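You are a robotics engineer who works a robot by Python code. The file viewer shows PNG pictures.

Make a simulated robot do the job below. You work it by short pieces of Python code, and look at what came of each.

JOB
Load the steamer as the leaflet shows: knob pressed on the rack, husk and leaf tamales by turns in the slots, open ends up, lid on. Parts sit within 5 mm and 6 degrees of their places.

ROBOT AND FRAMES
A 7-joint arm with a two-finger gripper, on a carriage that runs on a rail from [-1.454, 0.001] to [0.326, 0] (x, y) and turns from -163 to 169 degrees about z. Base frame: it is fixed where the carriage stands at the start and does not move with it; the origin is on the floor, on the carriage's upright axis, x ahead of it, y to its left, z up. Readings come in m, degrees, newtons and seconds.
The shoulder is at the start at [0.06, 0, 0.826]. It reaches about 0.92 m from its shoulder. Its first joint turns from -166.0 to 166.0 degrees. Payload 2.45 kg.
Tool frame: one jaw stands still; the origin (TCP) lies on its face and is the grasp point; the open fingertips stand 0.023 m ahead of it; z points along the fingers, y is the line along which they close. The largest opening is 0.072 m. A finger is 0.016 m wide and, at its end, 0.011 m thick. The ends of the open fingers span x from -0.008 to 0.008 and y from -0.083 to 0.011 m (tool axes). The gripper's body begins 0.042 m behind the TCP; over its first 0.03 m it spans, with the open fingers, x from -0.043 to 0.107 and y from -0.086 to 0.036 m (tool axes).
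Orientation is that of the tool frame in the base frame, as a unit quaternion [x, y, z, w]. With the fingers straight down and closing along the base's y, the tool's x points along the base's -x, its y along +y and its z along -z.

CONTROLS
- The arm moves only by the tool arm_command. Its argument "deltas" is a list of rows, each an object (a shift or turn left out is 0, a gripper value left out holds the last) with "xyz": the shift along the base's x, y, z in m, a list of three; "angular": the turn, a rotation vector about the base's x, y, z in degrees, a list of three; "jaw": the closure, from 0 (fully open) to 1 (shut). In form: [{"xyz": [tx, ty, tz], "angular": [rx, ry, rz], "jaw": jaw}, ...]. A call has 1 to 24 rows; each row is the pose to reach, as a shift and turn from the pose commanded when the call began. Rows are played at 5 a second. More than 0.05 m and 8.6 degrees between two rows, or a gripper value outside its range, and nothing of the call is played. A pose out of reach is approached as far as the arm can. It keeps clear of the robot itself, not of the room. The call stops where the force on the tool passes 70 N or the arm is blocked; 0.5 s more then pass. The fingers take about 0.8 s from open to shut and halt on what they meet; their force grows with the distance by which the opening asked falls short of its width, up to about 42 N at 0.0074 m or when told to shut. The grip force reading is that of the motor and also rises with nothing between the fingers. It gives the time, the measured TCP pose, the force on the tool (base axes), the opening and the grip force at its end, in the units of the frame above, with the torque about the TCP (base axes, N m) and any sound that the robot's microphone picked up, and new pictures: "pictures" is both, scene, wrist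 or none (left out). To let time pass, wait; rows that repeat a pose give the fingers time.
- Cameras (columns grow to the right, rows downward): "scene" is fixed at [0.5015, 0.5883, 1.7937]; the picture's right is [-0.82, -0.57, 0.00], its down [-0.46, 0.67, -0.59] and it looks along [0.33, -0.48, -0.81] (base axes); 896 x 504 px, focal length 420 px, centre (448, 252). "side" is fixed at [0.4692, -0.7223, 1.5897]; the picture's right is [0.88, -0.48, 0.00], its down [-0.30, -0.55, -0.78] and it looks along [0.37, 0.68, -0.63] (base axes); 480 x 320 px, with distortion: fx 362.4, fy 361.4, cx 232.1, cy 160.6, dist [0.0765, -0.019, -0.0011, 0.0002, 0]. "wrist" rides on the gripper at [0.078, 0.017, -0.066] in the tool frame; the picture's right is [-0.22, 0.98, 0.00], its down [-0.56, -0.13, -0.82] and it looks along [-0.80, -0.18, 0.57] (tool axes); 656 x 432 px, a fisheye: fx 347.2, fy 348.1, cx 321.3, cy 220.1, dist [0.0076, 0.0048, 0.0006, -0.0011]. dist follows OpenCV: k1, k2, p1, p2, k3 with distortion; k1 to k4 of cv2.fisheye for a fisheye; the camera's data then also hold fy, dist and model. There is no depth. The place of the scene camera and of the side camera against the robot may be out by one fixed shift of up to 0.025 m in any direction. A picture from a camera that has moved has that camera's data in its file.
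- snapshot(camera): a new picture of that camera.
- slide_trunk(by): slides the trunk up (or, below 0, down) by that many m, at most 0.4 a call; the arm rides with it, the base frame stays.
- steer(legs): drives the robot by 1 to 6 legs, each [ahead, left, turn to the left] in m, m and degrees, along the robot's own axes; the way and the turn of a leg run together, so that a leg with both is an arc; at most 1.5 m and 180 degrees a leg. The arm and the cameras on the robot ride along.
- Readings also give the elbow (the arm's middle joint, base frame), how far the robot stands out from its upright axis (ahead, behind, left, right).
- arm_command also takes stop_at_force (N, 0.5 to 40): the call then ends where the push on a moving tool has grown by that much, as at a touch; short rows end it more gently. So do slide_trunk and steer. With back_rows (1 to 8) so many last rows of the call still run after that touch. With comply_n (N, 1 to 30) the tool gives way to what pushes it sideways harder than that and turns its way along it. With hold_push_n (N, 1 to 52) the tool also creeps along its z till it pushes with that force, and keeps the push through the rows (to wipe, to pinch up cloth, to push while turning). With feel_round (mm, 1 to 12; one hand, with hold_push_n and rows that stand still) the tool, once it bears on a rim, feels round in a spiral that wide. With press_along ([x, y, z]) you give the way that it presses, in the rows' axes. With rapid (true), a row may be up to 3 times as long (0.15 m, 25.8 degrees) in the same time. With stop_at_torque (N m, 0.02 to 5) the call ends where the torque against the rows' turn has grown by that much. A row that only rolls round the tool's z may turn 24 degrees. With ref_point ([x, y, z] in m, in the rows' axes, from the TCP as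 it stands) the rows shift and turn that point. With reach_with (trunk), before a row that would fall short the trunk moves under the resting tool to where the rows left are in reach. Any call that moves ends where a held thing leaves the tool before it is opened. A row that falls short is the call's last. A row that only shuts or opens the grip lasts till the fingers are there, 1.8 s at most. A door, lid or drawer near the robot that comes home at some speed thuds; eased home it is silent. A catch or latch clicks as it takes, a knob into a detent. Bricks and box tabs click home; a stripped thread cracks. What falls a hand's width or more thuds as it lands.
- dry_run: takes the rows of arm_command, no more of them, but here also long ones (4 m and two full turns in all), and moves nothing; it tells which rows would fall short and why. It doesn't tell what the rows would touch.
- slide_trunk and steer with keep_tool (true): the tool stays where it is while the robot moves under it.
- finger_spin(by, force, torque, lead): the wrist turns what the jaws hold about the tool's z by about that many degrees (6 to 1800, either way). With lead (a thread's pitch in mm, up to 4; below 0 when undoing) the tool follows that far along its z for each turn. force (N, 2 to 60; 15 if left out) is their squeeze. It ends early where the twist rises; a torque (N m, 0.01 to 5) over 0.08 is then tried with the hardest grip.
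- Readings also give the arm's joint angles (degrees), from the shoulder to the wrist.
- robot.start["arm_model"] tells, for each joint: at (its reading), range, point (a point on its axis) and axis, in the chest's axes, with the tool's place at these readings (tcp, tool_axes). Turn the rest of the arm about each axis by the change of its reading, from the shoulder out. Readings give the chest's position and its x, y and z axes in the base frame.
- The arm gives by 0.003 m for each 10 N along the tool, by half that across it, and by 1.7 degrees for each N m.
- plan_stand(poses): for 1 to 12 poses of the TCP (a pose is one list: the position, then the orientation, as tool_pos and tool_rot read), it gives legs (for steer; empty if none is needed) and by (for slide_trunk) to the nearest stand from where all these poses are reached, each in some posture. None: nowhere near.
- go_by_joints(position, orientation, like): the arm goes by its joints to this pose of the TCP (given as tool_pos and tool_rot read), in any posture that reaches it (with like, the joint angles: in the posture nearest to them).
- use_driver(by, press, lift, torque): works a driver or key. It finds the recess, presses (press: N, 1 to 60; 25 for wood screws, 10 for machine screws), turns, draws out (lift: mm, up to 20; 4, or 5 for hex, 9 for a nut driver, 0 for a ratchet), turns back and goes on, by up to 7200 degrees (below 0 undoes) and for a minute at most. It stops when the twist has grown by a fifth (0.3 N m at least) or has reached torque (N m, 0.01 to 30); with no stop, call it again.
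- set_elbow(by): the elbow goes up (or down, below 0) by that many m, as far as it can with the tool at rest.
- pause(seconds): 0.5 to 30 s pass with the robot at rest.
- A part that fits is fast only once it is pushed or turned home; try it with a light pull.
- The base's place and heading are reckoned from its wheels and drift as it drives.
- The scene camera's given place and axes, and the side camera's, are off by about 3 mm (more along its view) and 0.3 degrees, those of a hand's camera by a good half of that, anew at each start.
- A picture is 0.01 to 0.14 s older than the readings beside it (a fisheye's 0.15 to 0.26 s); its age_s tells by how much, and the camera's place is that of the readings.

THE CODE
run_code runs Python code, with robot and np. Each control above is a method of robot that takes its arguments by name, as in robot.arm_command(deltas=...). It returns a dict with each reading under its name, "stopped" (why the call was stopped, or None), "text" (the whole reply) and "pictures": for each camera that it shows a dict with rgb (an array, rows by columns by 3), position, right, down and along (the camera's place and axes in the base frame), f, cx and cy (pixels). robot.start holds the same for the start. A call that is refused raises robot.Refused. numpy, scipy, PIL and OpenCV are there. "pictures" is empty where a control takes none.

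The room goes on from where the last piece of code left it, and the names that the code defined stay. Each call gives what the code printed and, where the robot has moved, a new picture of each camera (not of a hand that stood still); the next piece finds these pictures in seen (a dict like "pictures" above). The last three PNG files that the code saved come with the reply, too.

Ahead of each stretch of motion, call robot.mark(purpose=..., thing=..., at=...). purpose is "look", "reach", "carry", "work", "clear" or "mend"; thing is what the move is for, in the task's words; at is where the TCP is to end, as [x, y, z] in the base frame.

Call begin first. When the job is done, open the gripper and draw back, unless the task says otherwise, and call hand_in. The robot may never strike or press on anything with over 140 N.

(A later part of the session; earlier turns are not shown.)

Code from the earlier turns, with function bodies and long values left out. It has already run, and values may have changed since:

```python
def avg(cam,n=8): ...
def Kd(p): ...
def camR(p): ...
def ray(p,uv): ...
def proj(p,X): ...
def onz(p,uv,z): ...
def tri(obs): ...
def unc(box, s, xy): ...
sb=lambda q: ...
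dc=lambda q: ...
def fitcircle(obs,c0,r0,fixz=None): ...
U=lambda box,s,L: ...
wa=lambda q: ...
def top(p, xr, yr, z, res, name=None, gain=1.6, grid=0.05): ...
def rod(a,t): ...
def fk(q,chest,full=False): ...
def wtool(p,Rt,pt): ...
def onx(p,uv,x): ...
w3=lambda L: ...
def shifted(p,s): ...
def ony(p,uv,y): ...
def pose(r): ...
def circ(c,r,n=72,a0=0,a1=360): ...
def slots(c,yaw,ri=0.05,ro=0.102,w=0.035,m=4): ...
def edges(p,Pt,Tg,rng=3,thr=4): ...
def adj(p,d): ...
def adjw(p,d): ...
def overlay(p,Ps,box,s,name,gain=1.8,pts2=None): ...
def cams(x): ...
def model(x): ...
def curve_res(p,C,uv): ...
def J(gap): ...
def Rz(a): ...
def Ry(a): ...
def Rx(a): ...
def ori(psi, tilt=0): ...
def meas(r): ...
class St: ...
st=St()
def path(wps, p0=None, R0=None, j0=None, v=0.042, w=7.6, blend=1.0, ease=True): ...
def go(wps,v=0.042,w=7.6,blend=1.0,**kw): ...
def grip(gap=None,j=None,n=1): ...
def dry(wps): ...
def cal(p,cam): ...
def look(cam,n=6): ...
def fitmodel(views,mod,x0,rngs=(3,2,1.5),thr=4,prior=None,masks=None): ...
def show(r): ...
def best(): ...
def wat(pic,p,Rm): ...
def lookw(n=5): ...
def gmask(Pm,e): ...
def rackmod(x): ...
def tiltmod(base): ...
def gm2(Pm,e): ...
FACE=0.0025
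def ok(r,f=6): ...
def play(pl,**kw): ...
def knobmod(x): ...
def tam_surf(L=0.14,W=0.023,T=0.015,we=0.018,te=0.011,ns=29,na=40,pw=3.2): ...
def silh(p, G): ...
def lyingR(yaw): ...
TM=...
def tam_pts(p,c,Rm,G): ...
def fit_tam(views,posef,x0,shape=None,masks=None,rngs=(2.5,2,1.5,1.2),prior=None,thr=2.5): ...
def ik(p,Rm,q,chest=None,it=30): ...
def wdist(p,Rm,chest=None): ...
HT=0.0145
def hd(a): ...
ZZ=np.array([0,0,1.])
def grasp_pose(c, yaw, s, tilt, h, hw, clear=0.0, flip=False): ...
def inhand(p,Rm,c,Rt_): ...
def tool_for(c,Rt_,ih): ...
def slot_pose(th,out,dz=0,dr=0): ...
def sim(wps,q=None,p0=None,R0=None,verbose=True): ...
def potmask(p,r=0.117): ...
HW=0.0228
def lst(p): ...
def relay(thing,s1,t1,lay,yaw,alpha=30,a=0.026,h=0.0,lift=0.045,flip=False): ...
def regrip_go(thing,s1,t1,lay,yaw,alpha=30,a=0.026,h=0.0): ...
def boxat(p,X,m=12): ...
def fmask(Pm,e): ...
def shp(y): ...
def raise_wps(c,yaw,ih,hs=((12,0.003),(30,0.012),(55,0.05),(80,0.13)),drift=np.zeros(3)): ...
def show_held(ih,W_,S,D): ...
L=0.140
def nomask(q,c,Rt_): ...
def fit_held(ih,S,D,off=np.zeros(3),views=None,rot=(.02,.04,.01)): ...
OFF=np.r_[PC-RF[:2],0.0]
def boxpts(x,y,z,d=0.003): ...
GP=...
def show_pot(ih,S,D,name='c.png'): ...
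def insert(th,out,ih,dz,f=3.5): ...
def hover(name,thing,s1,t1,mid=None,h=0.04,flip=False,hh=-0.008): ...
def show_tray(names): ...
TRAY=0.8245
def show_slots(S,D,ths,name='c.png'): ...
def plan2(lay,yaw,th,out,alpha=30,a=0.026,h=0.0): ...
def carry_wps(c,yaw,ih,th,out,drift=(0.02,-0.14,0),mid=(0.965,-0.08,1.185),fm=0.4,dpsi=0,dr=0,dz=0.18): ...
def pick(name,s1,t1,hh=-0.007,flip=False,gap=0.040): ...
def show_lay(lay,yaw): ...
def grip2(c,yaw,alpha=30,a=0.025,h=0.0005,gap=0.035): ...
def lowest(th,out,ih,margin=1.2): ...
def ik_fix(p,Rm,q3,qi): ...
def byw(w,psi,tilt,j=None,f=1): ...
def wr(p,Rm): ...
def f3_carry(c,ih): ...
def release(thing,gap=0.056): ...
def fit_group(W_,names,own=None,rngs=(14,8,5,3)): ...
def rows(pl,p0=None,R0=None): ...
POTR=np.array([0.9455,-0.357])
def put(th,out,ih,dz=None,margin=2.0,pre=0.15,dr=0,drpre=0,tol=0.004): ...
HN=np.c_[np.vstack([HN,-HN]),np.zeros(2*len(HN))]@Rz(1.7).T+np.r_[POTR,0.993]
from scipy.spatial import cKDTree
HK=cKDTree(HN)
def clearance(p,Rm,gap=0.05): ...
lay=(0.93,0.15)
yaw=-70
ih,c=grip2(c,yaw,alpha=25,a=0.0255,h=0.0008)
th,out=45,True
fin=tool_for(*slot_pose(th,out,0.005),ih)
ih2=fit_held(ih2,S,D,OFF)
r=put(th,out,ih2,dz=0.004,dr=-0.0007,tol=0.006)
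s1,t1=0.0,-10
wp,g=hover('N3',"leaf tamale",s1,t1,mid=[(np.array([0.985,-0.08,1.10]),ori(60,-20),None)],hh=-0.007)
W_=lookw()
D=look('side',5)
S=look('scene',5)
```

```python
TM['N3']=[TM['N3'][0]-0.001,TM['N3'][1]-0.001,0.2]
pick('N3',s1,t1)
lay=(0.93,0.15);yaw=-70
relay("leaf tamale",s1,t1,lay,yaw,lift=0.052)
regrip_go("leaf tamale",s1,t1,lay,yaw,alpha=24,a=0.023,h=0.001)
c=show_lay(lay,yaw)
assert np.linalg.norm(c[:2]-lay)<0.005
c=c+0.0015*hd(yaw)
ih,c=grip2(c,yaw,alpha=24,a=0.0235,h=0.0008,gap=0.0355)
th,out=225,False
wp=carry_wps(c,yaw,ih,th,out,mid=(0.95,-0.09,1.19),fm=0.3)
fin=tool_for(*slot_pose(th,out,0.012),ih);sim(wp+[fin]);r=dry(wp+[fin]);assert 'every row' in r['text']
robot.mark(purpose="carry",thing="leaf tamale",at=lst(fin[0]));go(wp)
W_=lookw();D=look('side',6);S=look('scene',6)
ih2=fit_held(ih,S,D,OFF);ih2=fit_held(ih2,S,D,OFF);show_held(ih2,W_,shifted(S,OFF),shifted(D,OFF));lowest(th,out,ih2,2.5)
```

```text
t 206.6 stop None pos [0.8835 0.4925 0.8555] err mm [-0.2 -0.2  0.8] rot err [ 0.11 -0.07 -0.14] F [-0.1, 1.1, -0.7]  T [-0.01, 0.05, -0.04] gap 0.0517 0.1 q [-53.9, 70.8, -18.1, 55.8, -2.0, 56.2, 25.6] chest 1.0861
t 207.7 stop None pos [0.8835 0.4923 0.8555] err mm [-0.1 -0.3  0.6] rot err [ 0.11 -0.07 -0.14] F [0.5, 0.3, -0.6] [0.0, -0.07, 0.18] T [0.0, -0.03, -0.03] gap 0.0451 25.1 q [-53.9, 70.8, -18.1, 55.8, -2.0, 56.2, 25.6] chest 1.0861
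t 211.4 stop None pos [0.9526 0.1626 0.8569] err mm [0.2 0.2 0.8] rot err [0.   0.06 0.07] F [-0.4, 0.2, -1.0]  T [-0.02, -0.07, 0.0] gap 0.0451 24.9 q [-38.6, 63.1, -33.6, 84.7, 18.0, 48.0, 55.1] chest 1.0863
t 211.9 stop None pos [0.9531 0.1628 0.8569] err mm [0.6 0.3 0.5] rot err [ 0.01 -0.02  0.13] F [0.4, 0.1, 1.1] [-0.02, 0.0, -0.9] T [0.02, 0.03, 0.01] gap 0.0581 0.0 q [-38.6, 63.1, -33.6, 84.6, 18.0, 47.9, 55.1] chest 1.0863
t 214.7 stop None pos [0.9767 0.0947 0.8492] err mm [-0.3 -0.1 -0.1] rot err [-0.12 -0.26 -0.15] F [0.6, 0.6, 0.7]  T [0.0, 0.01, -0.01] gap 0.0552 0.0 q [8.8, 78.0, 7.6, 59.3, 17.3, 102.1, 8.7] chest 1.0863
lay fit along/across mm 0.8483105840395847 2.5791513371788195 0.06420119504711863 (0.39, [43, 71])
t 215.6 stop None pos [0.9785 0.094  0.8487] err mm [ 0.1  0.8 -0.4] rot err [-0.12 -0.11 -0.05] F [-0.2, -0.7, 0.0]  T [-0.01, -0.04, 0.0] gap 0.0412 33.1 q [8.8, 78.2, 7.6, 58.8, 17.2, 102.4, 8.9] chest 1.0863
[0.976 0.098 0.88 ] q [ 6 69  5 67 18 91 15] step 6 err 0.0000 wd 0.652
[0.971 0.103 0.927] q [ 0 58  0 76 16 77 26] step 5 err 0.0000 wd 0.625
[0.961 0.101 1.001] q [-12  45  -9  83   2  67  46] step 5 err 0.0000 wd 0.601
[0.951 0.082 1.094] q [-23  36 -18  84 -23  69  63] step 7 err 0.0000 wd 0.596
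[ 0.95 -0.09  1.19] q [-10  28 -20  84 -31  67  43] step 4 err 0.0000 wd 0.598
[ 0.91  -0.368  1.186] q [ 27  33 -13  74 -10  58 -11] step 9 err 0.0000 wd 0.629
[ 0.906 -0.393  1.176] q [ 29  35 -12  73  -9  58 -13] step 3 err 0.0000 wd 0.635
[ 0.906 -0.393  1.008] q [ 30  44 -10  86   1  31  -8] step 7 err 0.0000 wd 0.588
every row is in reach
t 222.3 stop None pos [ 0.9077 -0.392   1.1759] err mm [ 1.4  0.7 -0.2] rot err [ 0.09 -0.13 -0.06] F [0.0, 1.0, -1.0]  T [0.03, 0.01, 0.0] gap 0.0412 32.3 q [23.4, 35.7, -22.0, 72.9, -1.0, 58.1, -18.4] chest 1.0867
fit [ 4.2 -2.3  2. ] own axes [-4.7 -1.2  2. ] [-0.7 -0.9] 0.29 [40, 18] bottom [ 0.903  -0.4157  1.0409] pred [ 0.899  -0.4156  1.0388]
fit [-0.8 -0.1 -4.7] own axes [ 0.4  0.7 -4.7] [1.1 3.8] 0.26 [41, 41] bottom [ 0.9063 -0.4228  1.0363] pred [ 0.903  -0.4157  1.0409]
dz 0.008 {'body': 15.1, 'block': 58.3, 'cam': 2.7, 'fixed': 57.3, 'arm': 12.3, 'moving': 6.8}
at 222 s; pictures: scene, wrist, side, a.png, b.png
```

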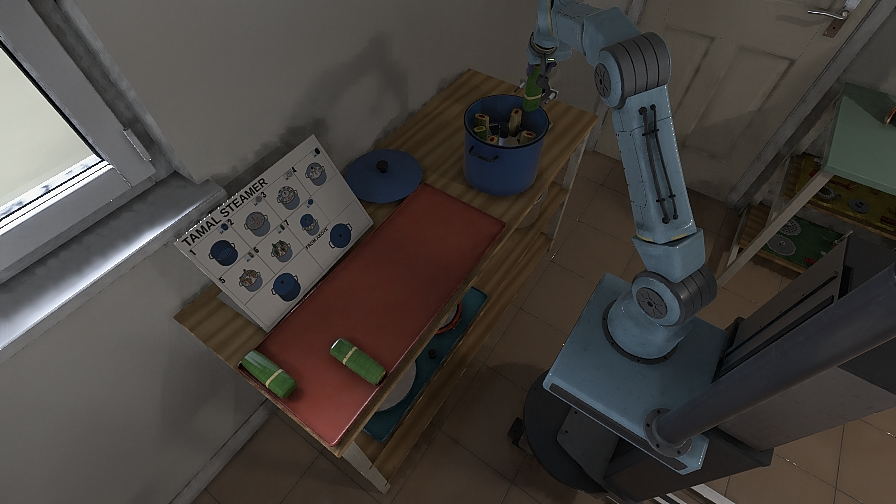

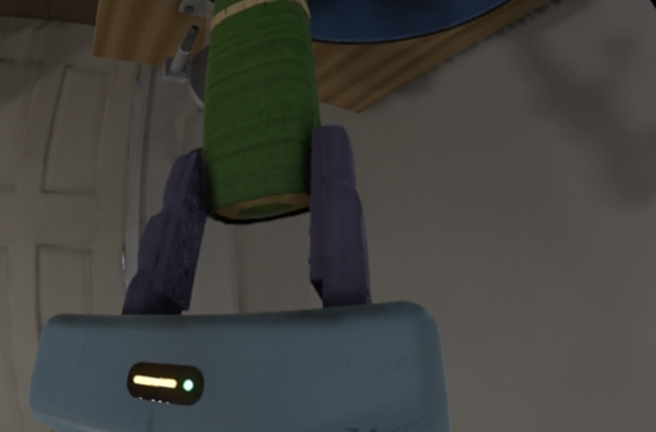

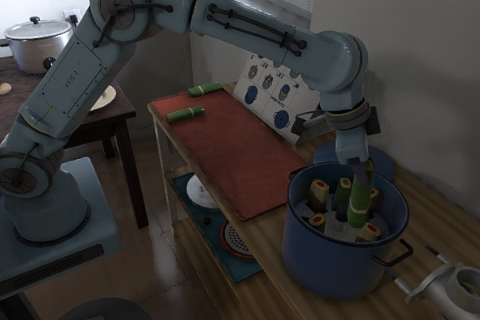

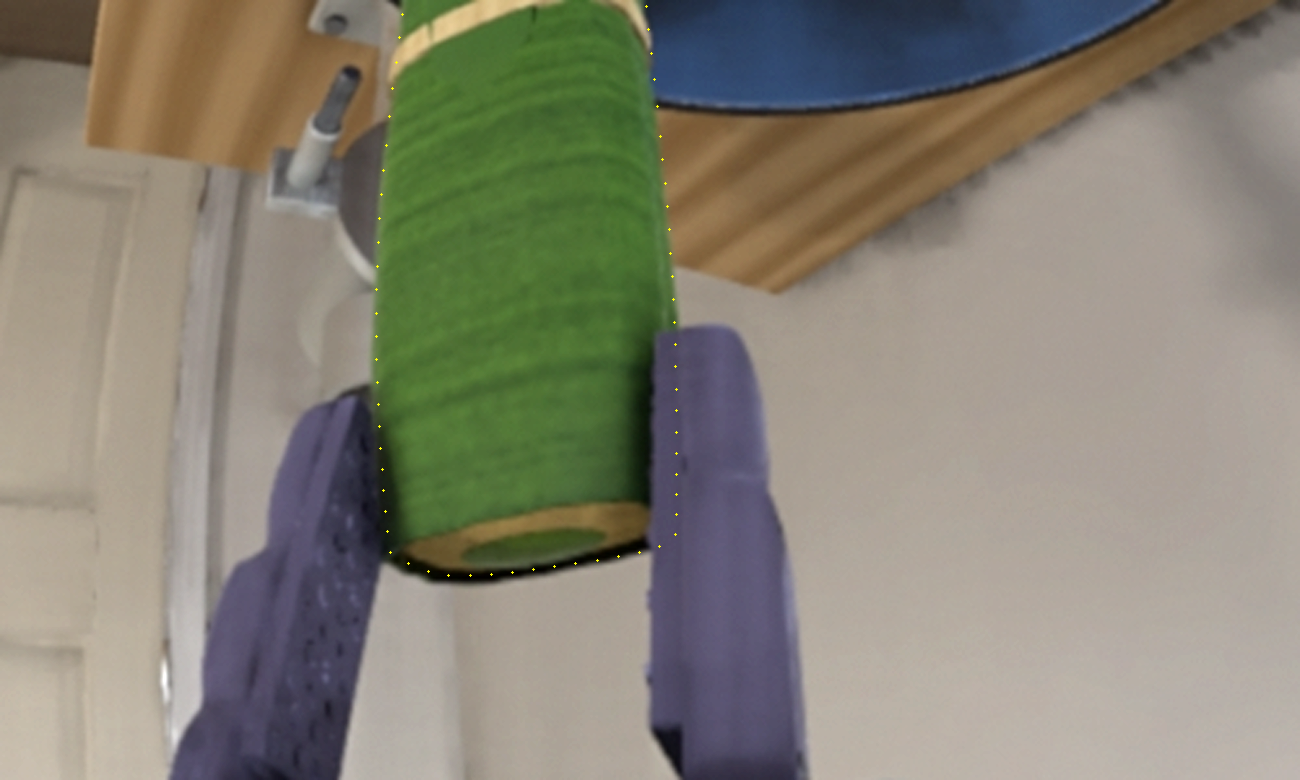

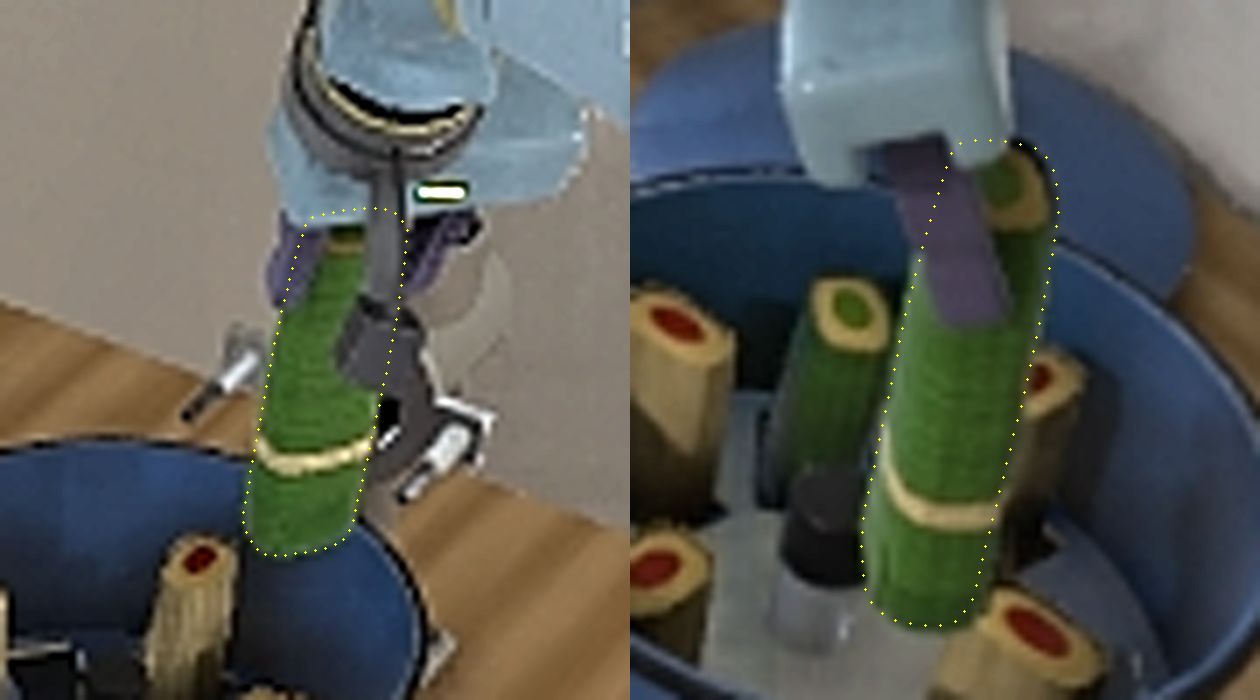

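```python
ih2=fit_held(ih2,S,D,OFF)
r=put(th,out,ih2,margin=2.5,dr=-0.001,tol=0.006)
v=TM['N2'];v=[v[0]-0.005,v[1]+0.005,v[2]];AL=28
g=grasp_pose(v,v[2],L/2-0.025,90-AL,-0.002,0.021,0.005);gg=grasp_pose(v,v[2],L/2-0.025,90-AL,-0.002,0.021)
e=hd(th)
wp=[(np.r_[st.p[:2]-0.002*e[:2],1.085],st.R,None,0.7),byw((0.87,-0.15,1.26),110,-3,J(0.058)),byw((0.82,0.14,1.19),190,22),(g[0]+0.10*ZZ,g[1],None),(g[0]+0.035*ZZ,g[1],None,0.6)]
c=np.r_[v[:2],TRAY+HT-0.003];ihn=inhand(*gg,c,lyingR(v[2]))
def n2_carry(c,ih):
    hov=tool_for(*slot_pose(135,True,0.18),ih)
    return raise_wps(c,v[2],ih,hs=((12,0.004),(30,0.02),(52,0.07)),drift=np.array([-0.08,-0.1,0]))+[byw((0.86,0.17,1.29),220,-22),byw((0.85,-0.1,1.345),170,-AL),(hov[0]+0.01*ZZ+[0,0.025,0],hov[1],None,0.9),(hov[0],hov[1],None,0.6)]
sim(wp+[gg]+n2_carry(c,ihn)+[tool_for(*slot_pose(135,True,0.005),ihn)]);r=dry(wp+[gg]+n2_carry(c,ihn)+[tool_for(*slot_pose(135,True,0.005),ihn)])
```

```text
fit [-0.1  0.3 -1. ] own axes [ 0.3 -0.1 -1. ] [0.4 0.5] 0.28 [40, 40] bottom [ 0.9063 -0.4237  1.0354] pred [ 0.9063 -0.4228  1.0363]
dz 0.006 {'body': 14.2, 'block': 57.4, 'cam': 2.9, 'fixed': 57.1, 'arm': 12.5, 'moving': 6.5}
{'body': 14.1, 'block': 58.1, 'cam': 3.1, 'fixed': 58.0, 'arm': 12.5, 'moving': 7.5}
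every row is in reach
t 223.8 stop None pos [ 0.9041 -0.3925  1.0749] err mm [-0.  -1.1  0.1] rot err [ 0.2  -0.   -0.14] F [0.1, -0.1, -0.8]  T [0.01, 0.01, -0.01] gap 0.0412 32.8 q [25.4, 40.8, -18.7, 80.7, 5.1, 46.7, -17.7] chest 1.0867
t 227.1 stop None pos [ 0.9053 -0.3903  1.0073] err mm [0.8 0.7 0.4] rot err [ 0.19 -0.1  -0.15] F [0.2, -0.2, -1.1]  T [0.04, 0.0, 0.0] gap 0.0412 32.8 q [26.6, 45.3, -16.1, 84.5, 9.6, 36.7, -16.7] chest 1.0867
[ 0.906 -0.389  1.085] q [ 26  40 -18  79   3  49 -17] step 6 err 0.0000 wd 0.613
[ 0.879 -0.147  1.079] q [ 12  29  -7  98  -9  60 -59] step 5 err 0.0000 wd 0.539
[0.832 0.073 1.022] q [-20  29  -3 113 -43  52 -74] step 3 err 0.0000 wd 0.471
[0.821 0.376 0.948] q [ -64   49  -14  114 -131   51  -26] step 8 err 0.0000 wd 0.467
[0.821 0.376 0.883] q [ -63   58  -13  112 -136   54  -19] step 4 err 0.0000 wd 0.479
[0.821 0.381 0.848] q [ -63   62  -13  109 -136   55  -17] step 5 err 0.0000 wd 0.492
[0.827 0.379 0.879] q [ -59   54  -11  109 -126   39  -25] step 9 err 0.0000 wd 0.492
[0.841 0.367 0.932] q [-49  45  -6 104 -74  22 -77] step 27 err 0.0000 wd 0.514
[0.86  0.34  1.014] q [ -26   41   17   91  -38   52 -139] step 27 err 0.0000 wd 0.570
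[0.816 0.222 1.122] q [  -6   27   19   97   -8   76 -135] step 4 err 0.0000 wd 0.546
[ 0.865 -0.016  1.185] q [  21   20   12   97    4   78 -124] step 4 err 0.0000 wd 0.544
[ 0.869 -0.276  1.184] q [  42   29    5   82    4   82 -118] step 4 err 0.0000 wd 0.605
[ 0.869 -0.301  1.174] q [  43   32    5   79    3   83 -120] step 3 err 0.0000 wd 0.615
[ 0.869 -0.301  0.999] q [  44   43    6   92   17   57 -125] step 6 err 0.0000 wd 0.567
every row is in reach
at 227 s; pictures: scene, wrist, side
```

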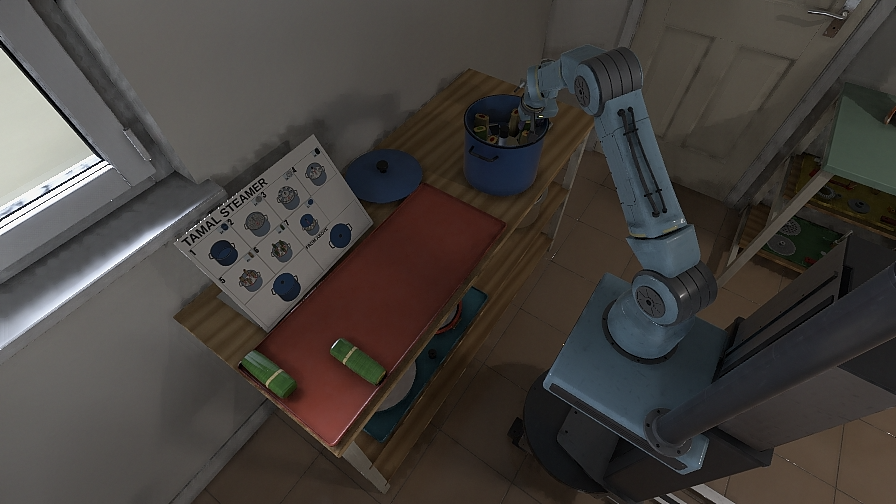

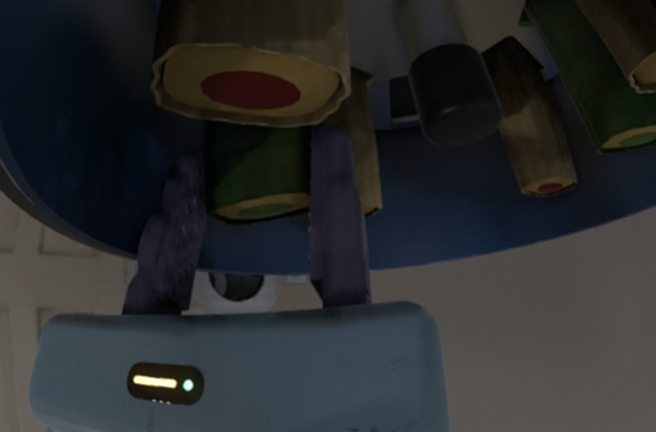

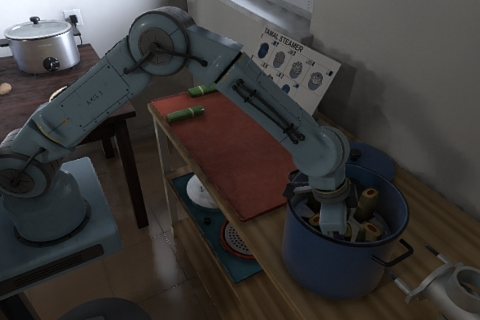

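```python
def release_in(thing,th):
    robot.mark(purpose="clear",thing=thing,at=lst(np.r_[st.p[:2],1.085]));e=hd(th)
    return play([(st.p,st.R,J(0.0445)),(st.p-0.0005*e,st.R,J(0.0445)),(st.p-0.001*e,st.R,J(0.0445))])
r=release_in("leaf tamale",th);assert r['finger_force']<2 and r['finger_gap']>0.043
robot.mark(purpose="reach",thing="leaf tamale",at=lst(gg[0]));go(wp,w=8.2)
TM['N2']=list(v)
W_=lookw();xg=fit_group(W_,['N2'],'N2',rngs=(10,6,3));D=look('side',5);S=look('scene',5);show_slots(S,D,[0,90,180,270,45,225])
```

```text
t 228.0 stop None pos [ 0.9055 -0.3906  1.0066] err mm [ 0.1 -0.6 -0.4] rot err [ 0.17 -0.04 -0.1 ] F [-0.6, -0.3, 0.2]  T [0.0, 0.03, -0.03] gap 0.0446 0.0 q [26.5, 45.4, -16.2, 84.4, 9.5, 36.8, -16.6] chest 1.0867
t 236.2 stop None pos [0.8191 0.3761 0.8827] err mm [-1.8  0.4 -0.1] rot err [0.12 0.05 0.04] F [-0.1, -0.2, -0.4]  T [0.05, 0.01, 0.02] gap 0.0562 0.0 q [-60.7, 57.1, -9.4, 111.4, -136.1, 57.0, -21.9] chest 1.086
group [-0.1 -2.7  1.2 -0.   0. ] -0.8433969678245832 0.38619853067128684
at 236 s; pictures: scene, wrist, side, a.png, c.png
```

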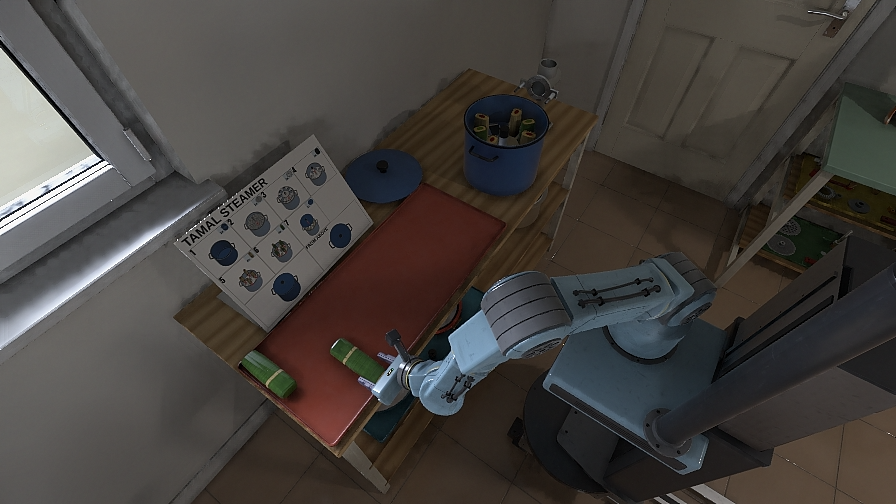

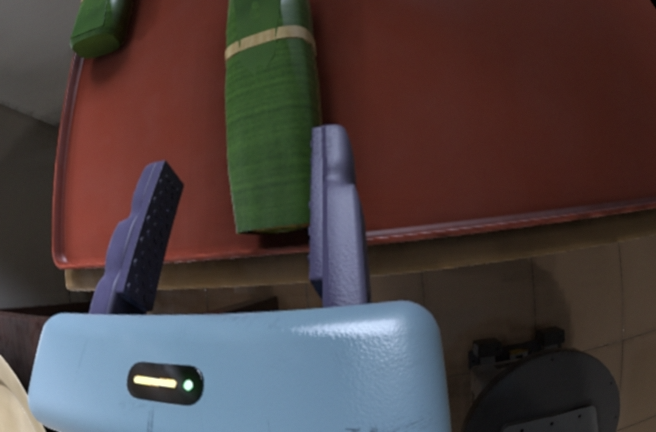

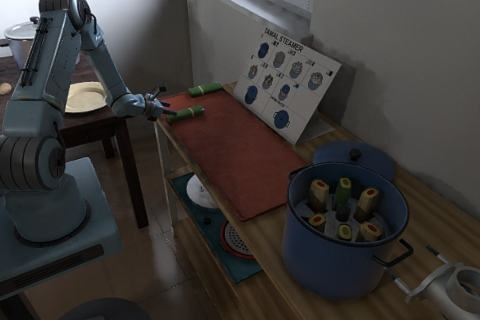

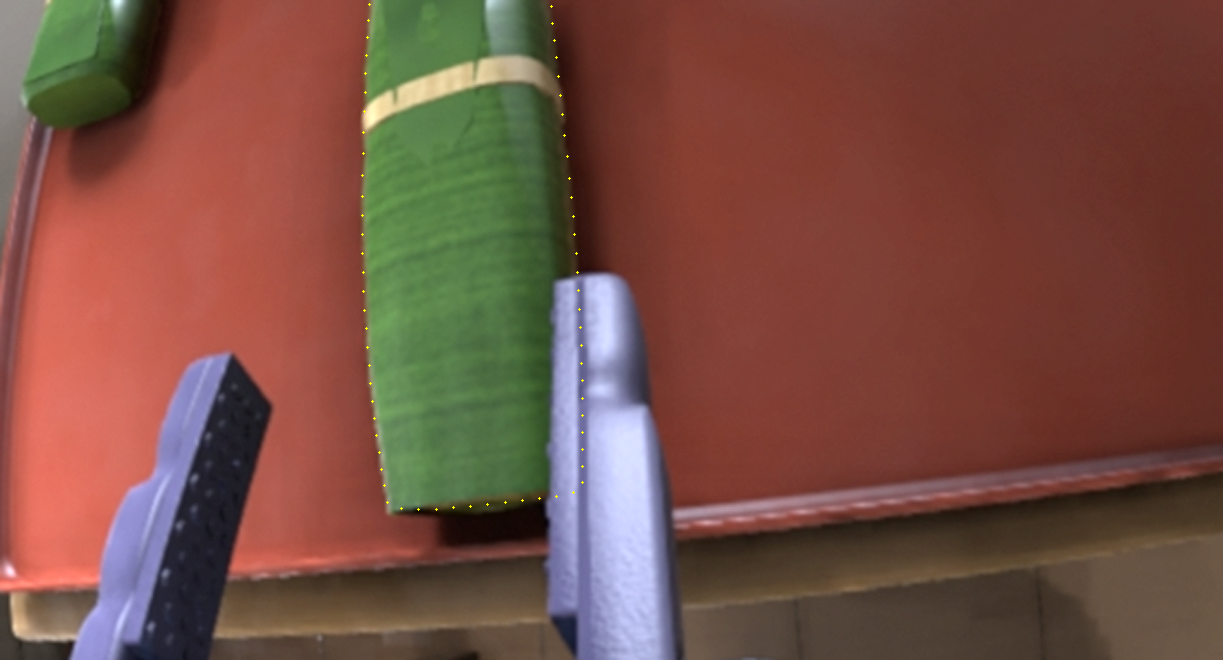

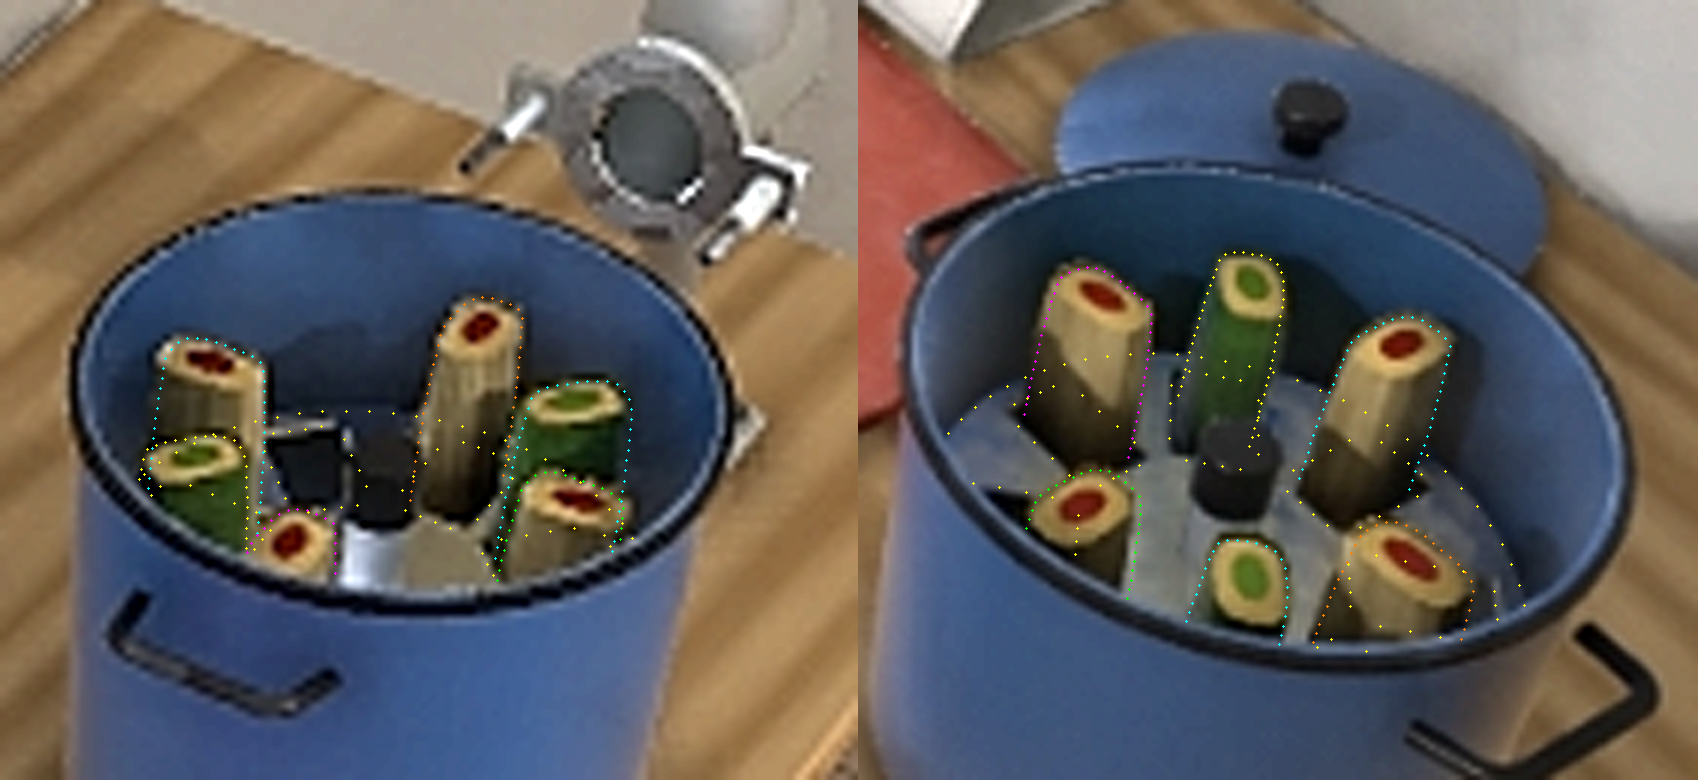

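```python
v=[v[0],v[1]-0.0023,v[2]-0.7]
ga=grasp_pose(v,v[2],L/2-0.025,90-AL,-0.0005,0.021,0.004);gg=grasp_pose(v,v[2],L/2-0.025,90-AL,-0.0005,0.021,0.0005)
ok(go([(ga[0]+0.018*ZZ,ga[1],None,0.3),(gg[0],gg[1],J(0.051),0.22)],blend=0.4))
r=grip(0.035);assert 0.038<r['finger_gap']<0.046
c=np.r_[v[:2],TRAY+HT-0.0015];ih=inhand(*best(),c,lyingR(v[2]));ih[0][1]=-(r['finger_gap']/2+FACE);c=st.p+st.R@ih[0]
th,out=135,True
wp=n2_carry(c,ih)
for i,a in((0,-2),(1,-10),(2,-22)): wp[i]=(wp[i][0],Rz(a)@wp[i][1],None,0.8)
fin=tool_for(*slot_pose(th,out,0.005),ih);sim(wp+[fin]);r=dry(wp+[fin]);assert 'every row' in r['text']
robot.mark(purpose="carry",thing="leaf tamale",at=lst(fin[0]));go(wp)
W_=lookw();D=look('side',6);S=look('scene',6)
ih2=fit_held(ih,S,D,OFF);ih2=fit_held(ih2,S,D,OFF);show_held(ih2,W_,shifted(S,OFF),shifted(D,OFF));lowest(th,out,ih2,2.5)
```

```text
t 237.6 stop None pos [0.8204 0.3785 0.8494] err mm [-0.1 -0.2  0.1] rot err [0.14 0.13 0.11] F [0.2, 0.2, -0.3]  T [0.0, 0.01, 0.02] gap 0.0507 0.1 q [-60.6, 61.8, -9.0, 108.6, -136.4, 58.3, -20.4] chest 1.086
t 238.6 stop None pos [0.82   0.3782 0.8491] err mm [-0.5 -0.4 -0.2] rot err [0.14 0.12 0.1 ] F [-0.3, -0.1, -0.8] [-0.07, 0.13, -0.04] T [-0.03, -0.01, 0.0] gap 0.0412 36.5 q [-60.6, 61.8, -9.0, 108.7, -136.5, 58.4, -20.3] chest 1.086
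[0.827 0.376 0.881] q [ -56   54   -7  108 -122   42  -30] step 8 err 0.0000 wd 0.494
[0.84  0.364 0.934] q [-46  46   0 101 -73  33 -75] step 19 err 0.0000 wd 0.525
[0.859 0.337 1.016] q [ -29   41   14   89  -39   56 -118] step 14 err 0.0000 wd 0.577
[0.816 0.222 1.122] q [  -5   27   21   97   -8   76 -134] step 6 err 0.0000 wd 0.546
[ 0.865 -0.016  1.185] q [  22   20   13   97    4   78 -123] step 4 err 0.0000 wd 0.544
[ 0.869 -0.276  1.185] q [  43   29    7   82    4   81 -117] step 4 err 0.0000 wd 0.605
[ 0.869 -0.301  1.175] q [  44   32    6   79    3   82 -119] step 3 err 0.0000 wd 0.615
[ 0.869 -0.301  1.   ] q [  45   43    7   92   16   57 -123] step 6 err 0.0000 wd 0.567
every row is in reach
t 245.8 stop None pos [ 0.8702 -0.3012  1.1742] err mm [ 1.  -0.2 -0.5] rot err [-0.23  0.05  0.4 ] F [-1.0, 0.0, -1.8]  T [0.02, 0.03, 0.03] gap 0.0412 36.9 q [49.4, 32.1, 15.0, 79.0, -1.5, 80.4, -114.8] chest 1.0859
fit [-0.1 -0.2 -1.6] own axes [ 0.2  0.1 -1.6] [-0.6 -0.8] 0.39 [43, 42] bottom [ 0.8928 -0.3095  1.0372] pred [ 0.8948 -0.3089  1.0387]
fit [ 0.1  0.2 -0.2] own axes [-0.2 -0.1 -0.2] [-0.1 -0.1] 0.36 [43, 41] bottom [ 0.8926 -0.3094  1.037 ] pred [ 0.8928 -0.3095  1.0372]
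dz 0.004 {'body': 2.8, 'block': 28.0, 'cam': 24.1, 'fixed': 5.2, 'arm': 19.6, 'moving': 52.6}
at 246 s; pictures: scene, wrist, side, a.png, b.png
```

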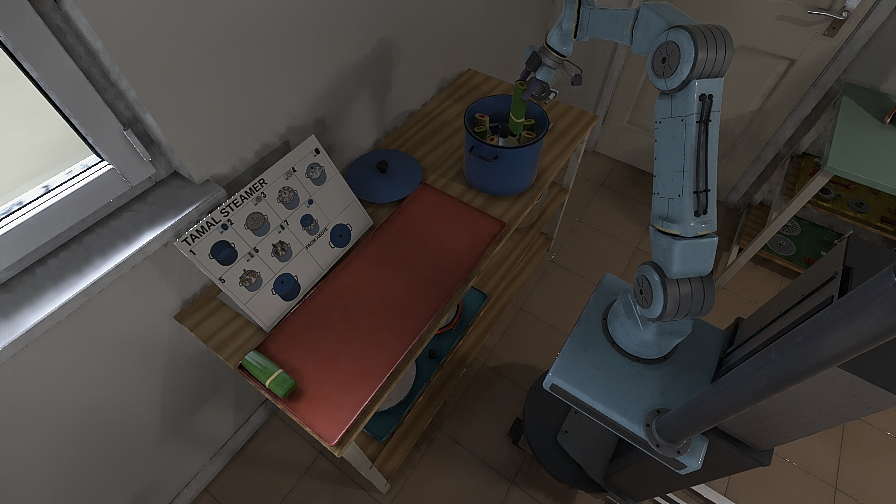

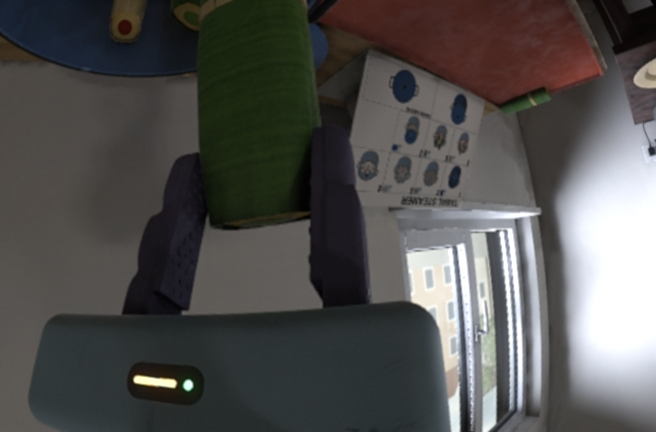

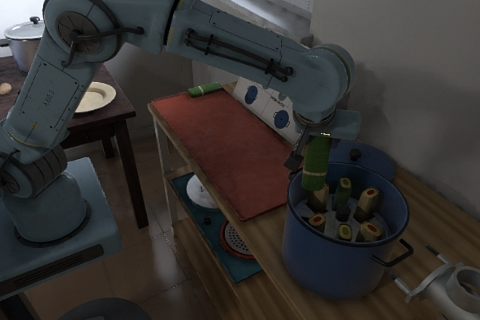

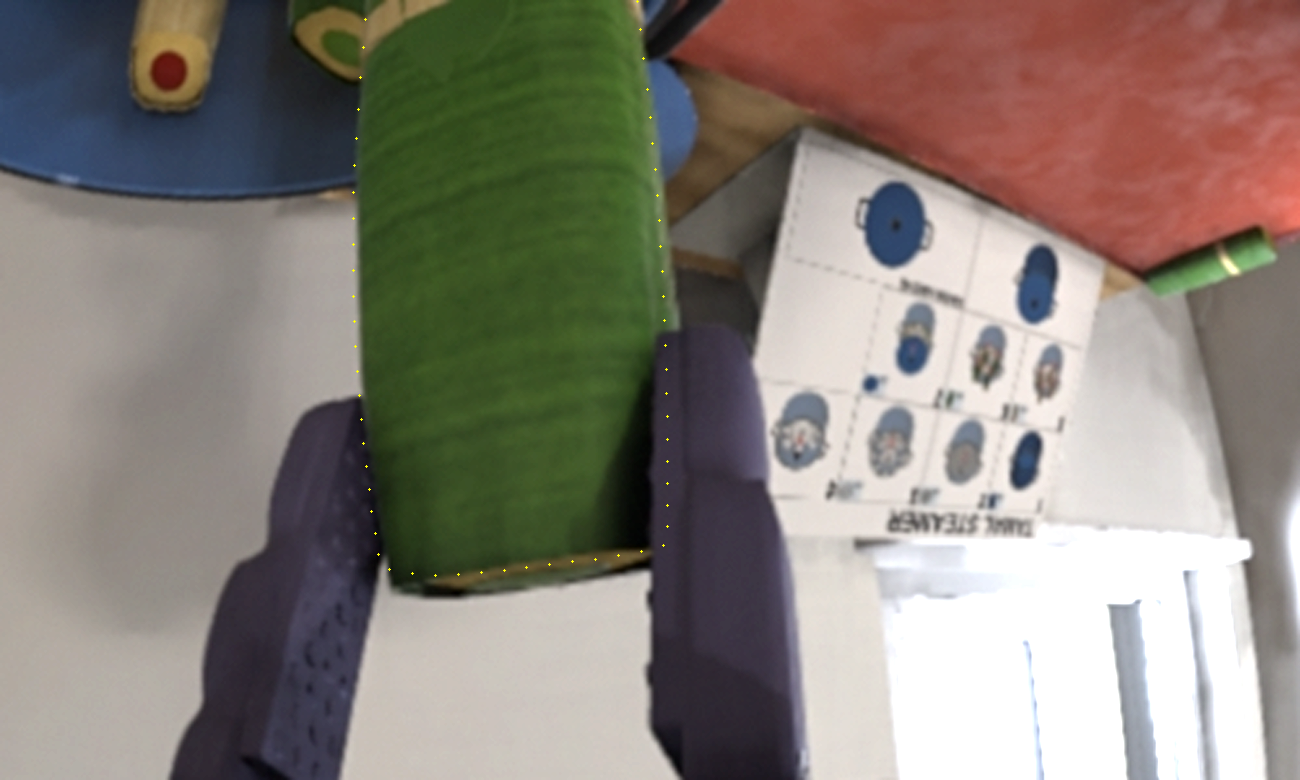

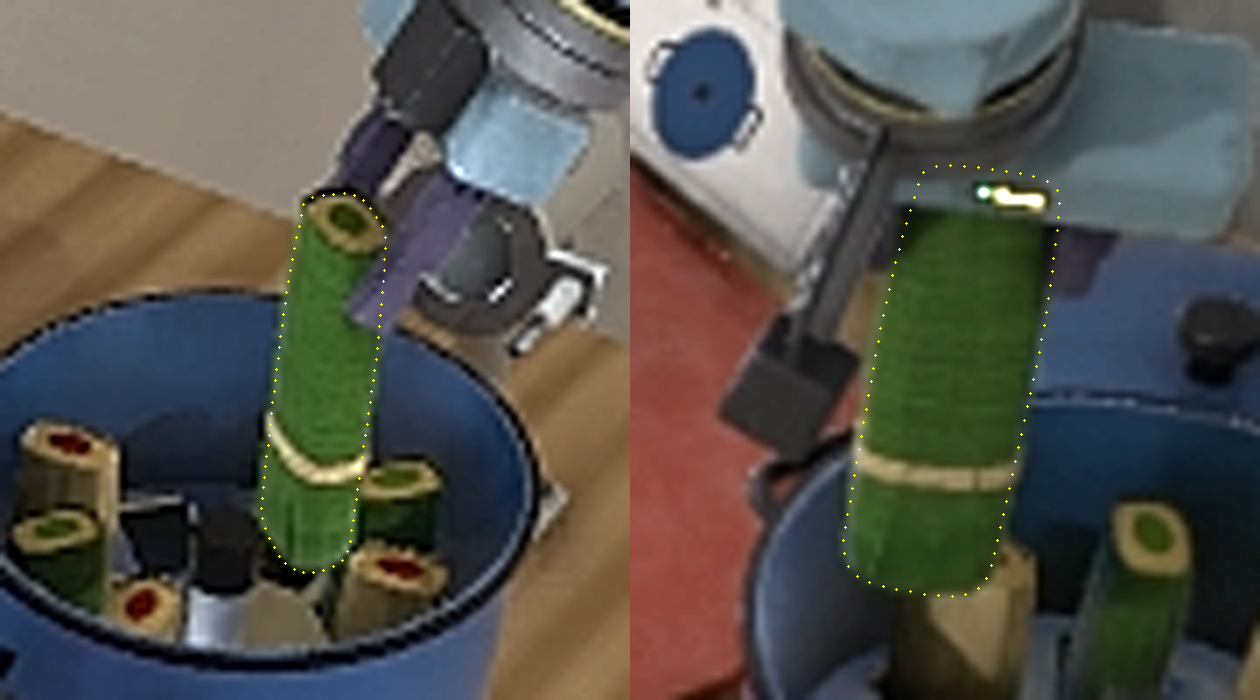

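```python
r=put(th,out,ih2,dz=0.005,tol=0.006)
v=[TM['F4'][0]-0.003,TM['F4'][1]+0.0005,0.4];print(v)
def rolled(c,yaw,s,tilt,h,clear,roll):
    p,Rm=grasp_pose(c,yaw,s,tilt,h,HW,clear);M=rod(hd(yaw),np.radians(roll));c3=np.r_[c[:2],TRAY+HT]
    return c3+M@(p-c3),M@Rm
def lows(p,Rm,gap=0.054):
    g=dict(GP);g['moving']=boxpts((-.008,.008),(-gap-.011,-gap),(-.042,.023));o={}
    for k,X in g.items():
        X=X@Rm.T+p;o[k]=lst(X[X[:,2].argmin()])
    return o
for s1,t1,ro in[(-0.05,-40,7),(-0.045,-40,8),(-0.05,-38,9),(-0.04,-40,10)]:
    g=rolled(v,v[2],s1,t1,-0.0015,0.0,ro);print(s1,t1,ro,round(wdist(*g),4),lows(*g))
    g4=rolled(v,v[2],s1,t1,-0.0015,0.004,ro)
    dry([(np.r_[st.p[:2],1.1],st.R),(np.array([0.9,0,1.09]),ori(120,-32)),(g4[0]+0.1*ZZ,g4[1]),(g4[0]+0.02*ZZ,g4[1]),g])
```

```text
{'body': 3.8, 'block': 29.0, 'cam': 24.2, 'fixed': 5.4, 'arm': 20.2, 'moving': 52.9}
every row is in reach
t 247.5 stop None pos [ 0.8691 -0.3003  1.0699] err mm [0.3 0.7 0. ] rot err [-0.05 -0.03  0.  ] F [0.0, 0.6, -1.1]  T [0.03, 0.05, -0.02] gap 0.0412 37.2 q [50.8, 37.6, 16.1, 89.3, 7.2, 62.3, -116.4] chest 1.0859
t 250.6 stop None pos [ 0.8684 -0.3012  1.0011] err mm [-0.4 -0.2  0.2] rot err [-0.08 -0.03  0.  ] F [0.6, 0.5, -0.7]  T [0.03, 0.03, -0.01] gap 0.0412 36.5 q [50.5, 43.2, 15.4, 92.5, 12.1, 53.2, -119.0] chest 1.0863
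[np.float64(1.0352572665962898), np.float64(0.5385973556493582), 0.4]
-0.05 -40 7 0.7241 {'body': [0.9286, 0.4743, 0.8669], 'block': [0.9549, 0.5373, 0.9051], 'cam': [0.8446, 0.572, 0.8428], 'fixed': [0.979, 0.5631, 0.8354], 'arm': [0.8632, 0.5722, 0.8532], 'moving': [0.9794, 0.4996, 0.8276]}
every row is in reach
-0.045 -40 8 0.7254 {'body': [0.9336, 0.4738, 0.8658], 'block': [0.96, 0.5362, 0.9051], 'cam': [0.8496, 0.5719, 0.8434], 'fixed': [0.984, 0.5632, 0.8358], 'arm': [0.8682, 0.572, 0.8538], 'moving': [0.9844, 0.4999, 0.8269]}
every row is in reach
-0.05 -38 9 0.7226 {'body': [0.9299, 0.473, 0.8666], 'block': [0.9573, 0.5348, 0.9061], 'cam': [0.8447, 0.571, 0.8489], 'fixed': [0.9788, 0.5632, 0.8365], 'arm': [0.8637, 0.571, 0.8586], 'moving': [0.9792, 0.5, 0.8264]}
every row is in reach
-0.04 -40 10 0.7246 {'body': [0.9386, 0.473, 0.8635], 'block': [0.965, 0.5339, 0.905], 'cam': [0.8546, 0.5718, 0.8447], 'fixed': [0.989, 0.5634, 0.8367], 'arm': [0.8732, 0.5715, 0.855], 'moving': [0.9894, 0.5003, 0.8256]}
every row is in reach
at 251 s; pictures: scene, wrist, side
```

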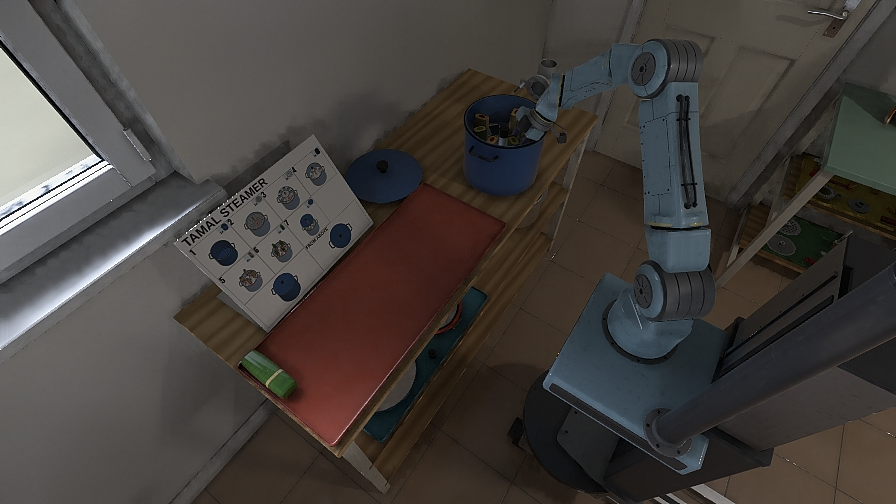

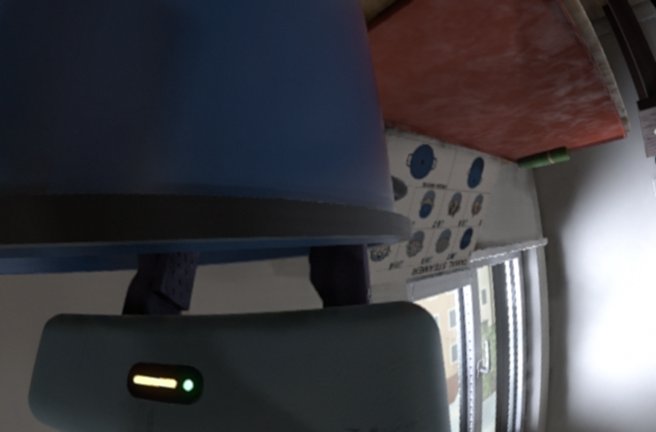

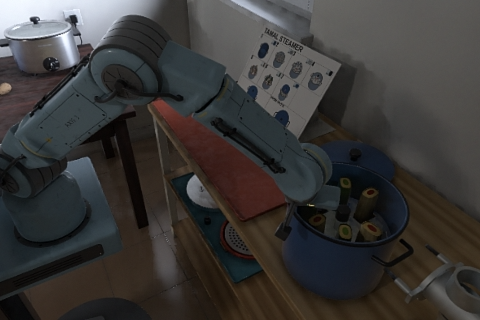

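```python
s1,t1,ro=-0.047,-40,7
g=rolled(v,v[2],s1,t1,-0.002,0.0,ro);g4=rolled(v,v[2],s1,t1,-0.002,0.004,ro)
wp=[(np.r_[st.p[:2],1.095],st.R,None,0.7),(np.array([0.89,-0.08,1.095]),ori(125,-31),J(0.055)),(g4[0]+0.11*ZZ+[-0.01,-0.01,0],g4[1],None),(g4[0]+0.035*ZZ,g4[1],None,0.5)]
sim(wp+[g]);assert 'every row' in dry(wp+[(g4[0]+0.015*ZZ,g4[1]),g])['text']
release("leaf tamale",0.054)
robot.mark(purpose="reach",thing="leaf tamale",at=lst(g[0]));go(wp)
TM['F4']=list(v)
W_=lookw();xg=fit_group(W_,['F4'],'F4',rngs=(12,6,3));D=look('side',5);S=look('scene',5);show_slots(S,D,[0,90,180,270,45,225,135])
```

```text
[ 0.869 -0.301  1.095] q [  50   36   15   87    6   67 -117] step 5 err 0.0000 wd 0.585
[ 0.89  -0.08   1.095] q [ 30  23  16 111  26  36 -89] step 6 err 0.0000 wd 0.481
[0.963 0.555 0.968] q [-65  78 -57  42  23  49  30] step 16 err 0.0000 wd 0.710
[0.973 0.565 0.893] q [-60  87 -58  29  23  50  37] step 8 err 0.0000 wd 0.726
[0.973 0.561 0.858] q [-60  90 -58  29  23  47  39] step 3 err 0.0000 wd 0.726
every row is in reach
t 251.8 stop None pos [ 0.8684 -0.3011  1.0012] err mm [-0.3 -0.1  0.3] rot err [-0.06 -0.08 -0.  ] F [-0.5, -0.1, 0.1] [0.15, -0.07, -0.14] T [0.01, 0.01, 0.02] gap 0.0542 0.0 q [50.5, 43.2, 15.4, 92.5, 12.1, 53.2, -119.0] chest 1.0863
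t 258.9 stop None pos [0.9722 0.566  0.8925] err mm [-1.1  0.7 -0.6] rot err [-0.02 -0.03  0.23] F [-0.3, 0.4, -0.2]  T [0.01, -0.01, -0.01] gap 0.0542 0.0 q [-61.1, 89.4, -67.2, 28.9, 32.5, 51.8, 34.0] chest 1.0861
group [-0.5  0.3 -1.2  0.   0. ] 0.009953670265146488 0.7013979953561453
at 259 s; pictures: scene, wrist, side, a.png, c.png
```

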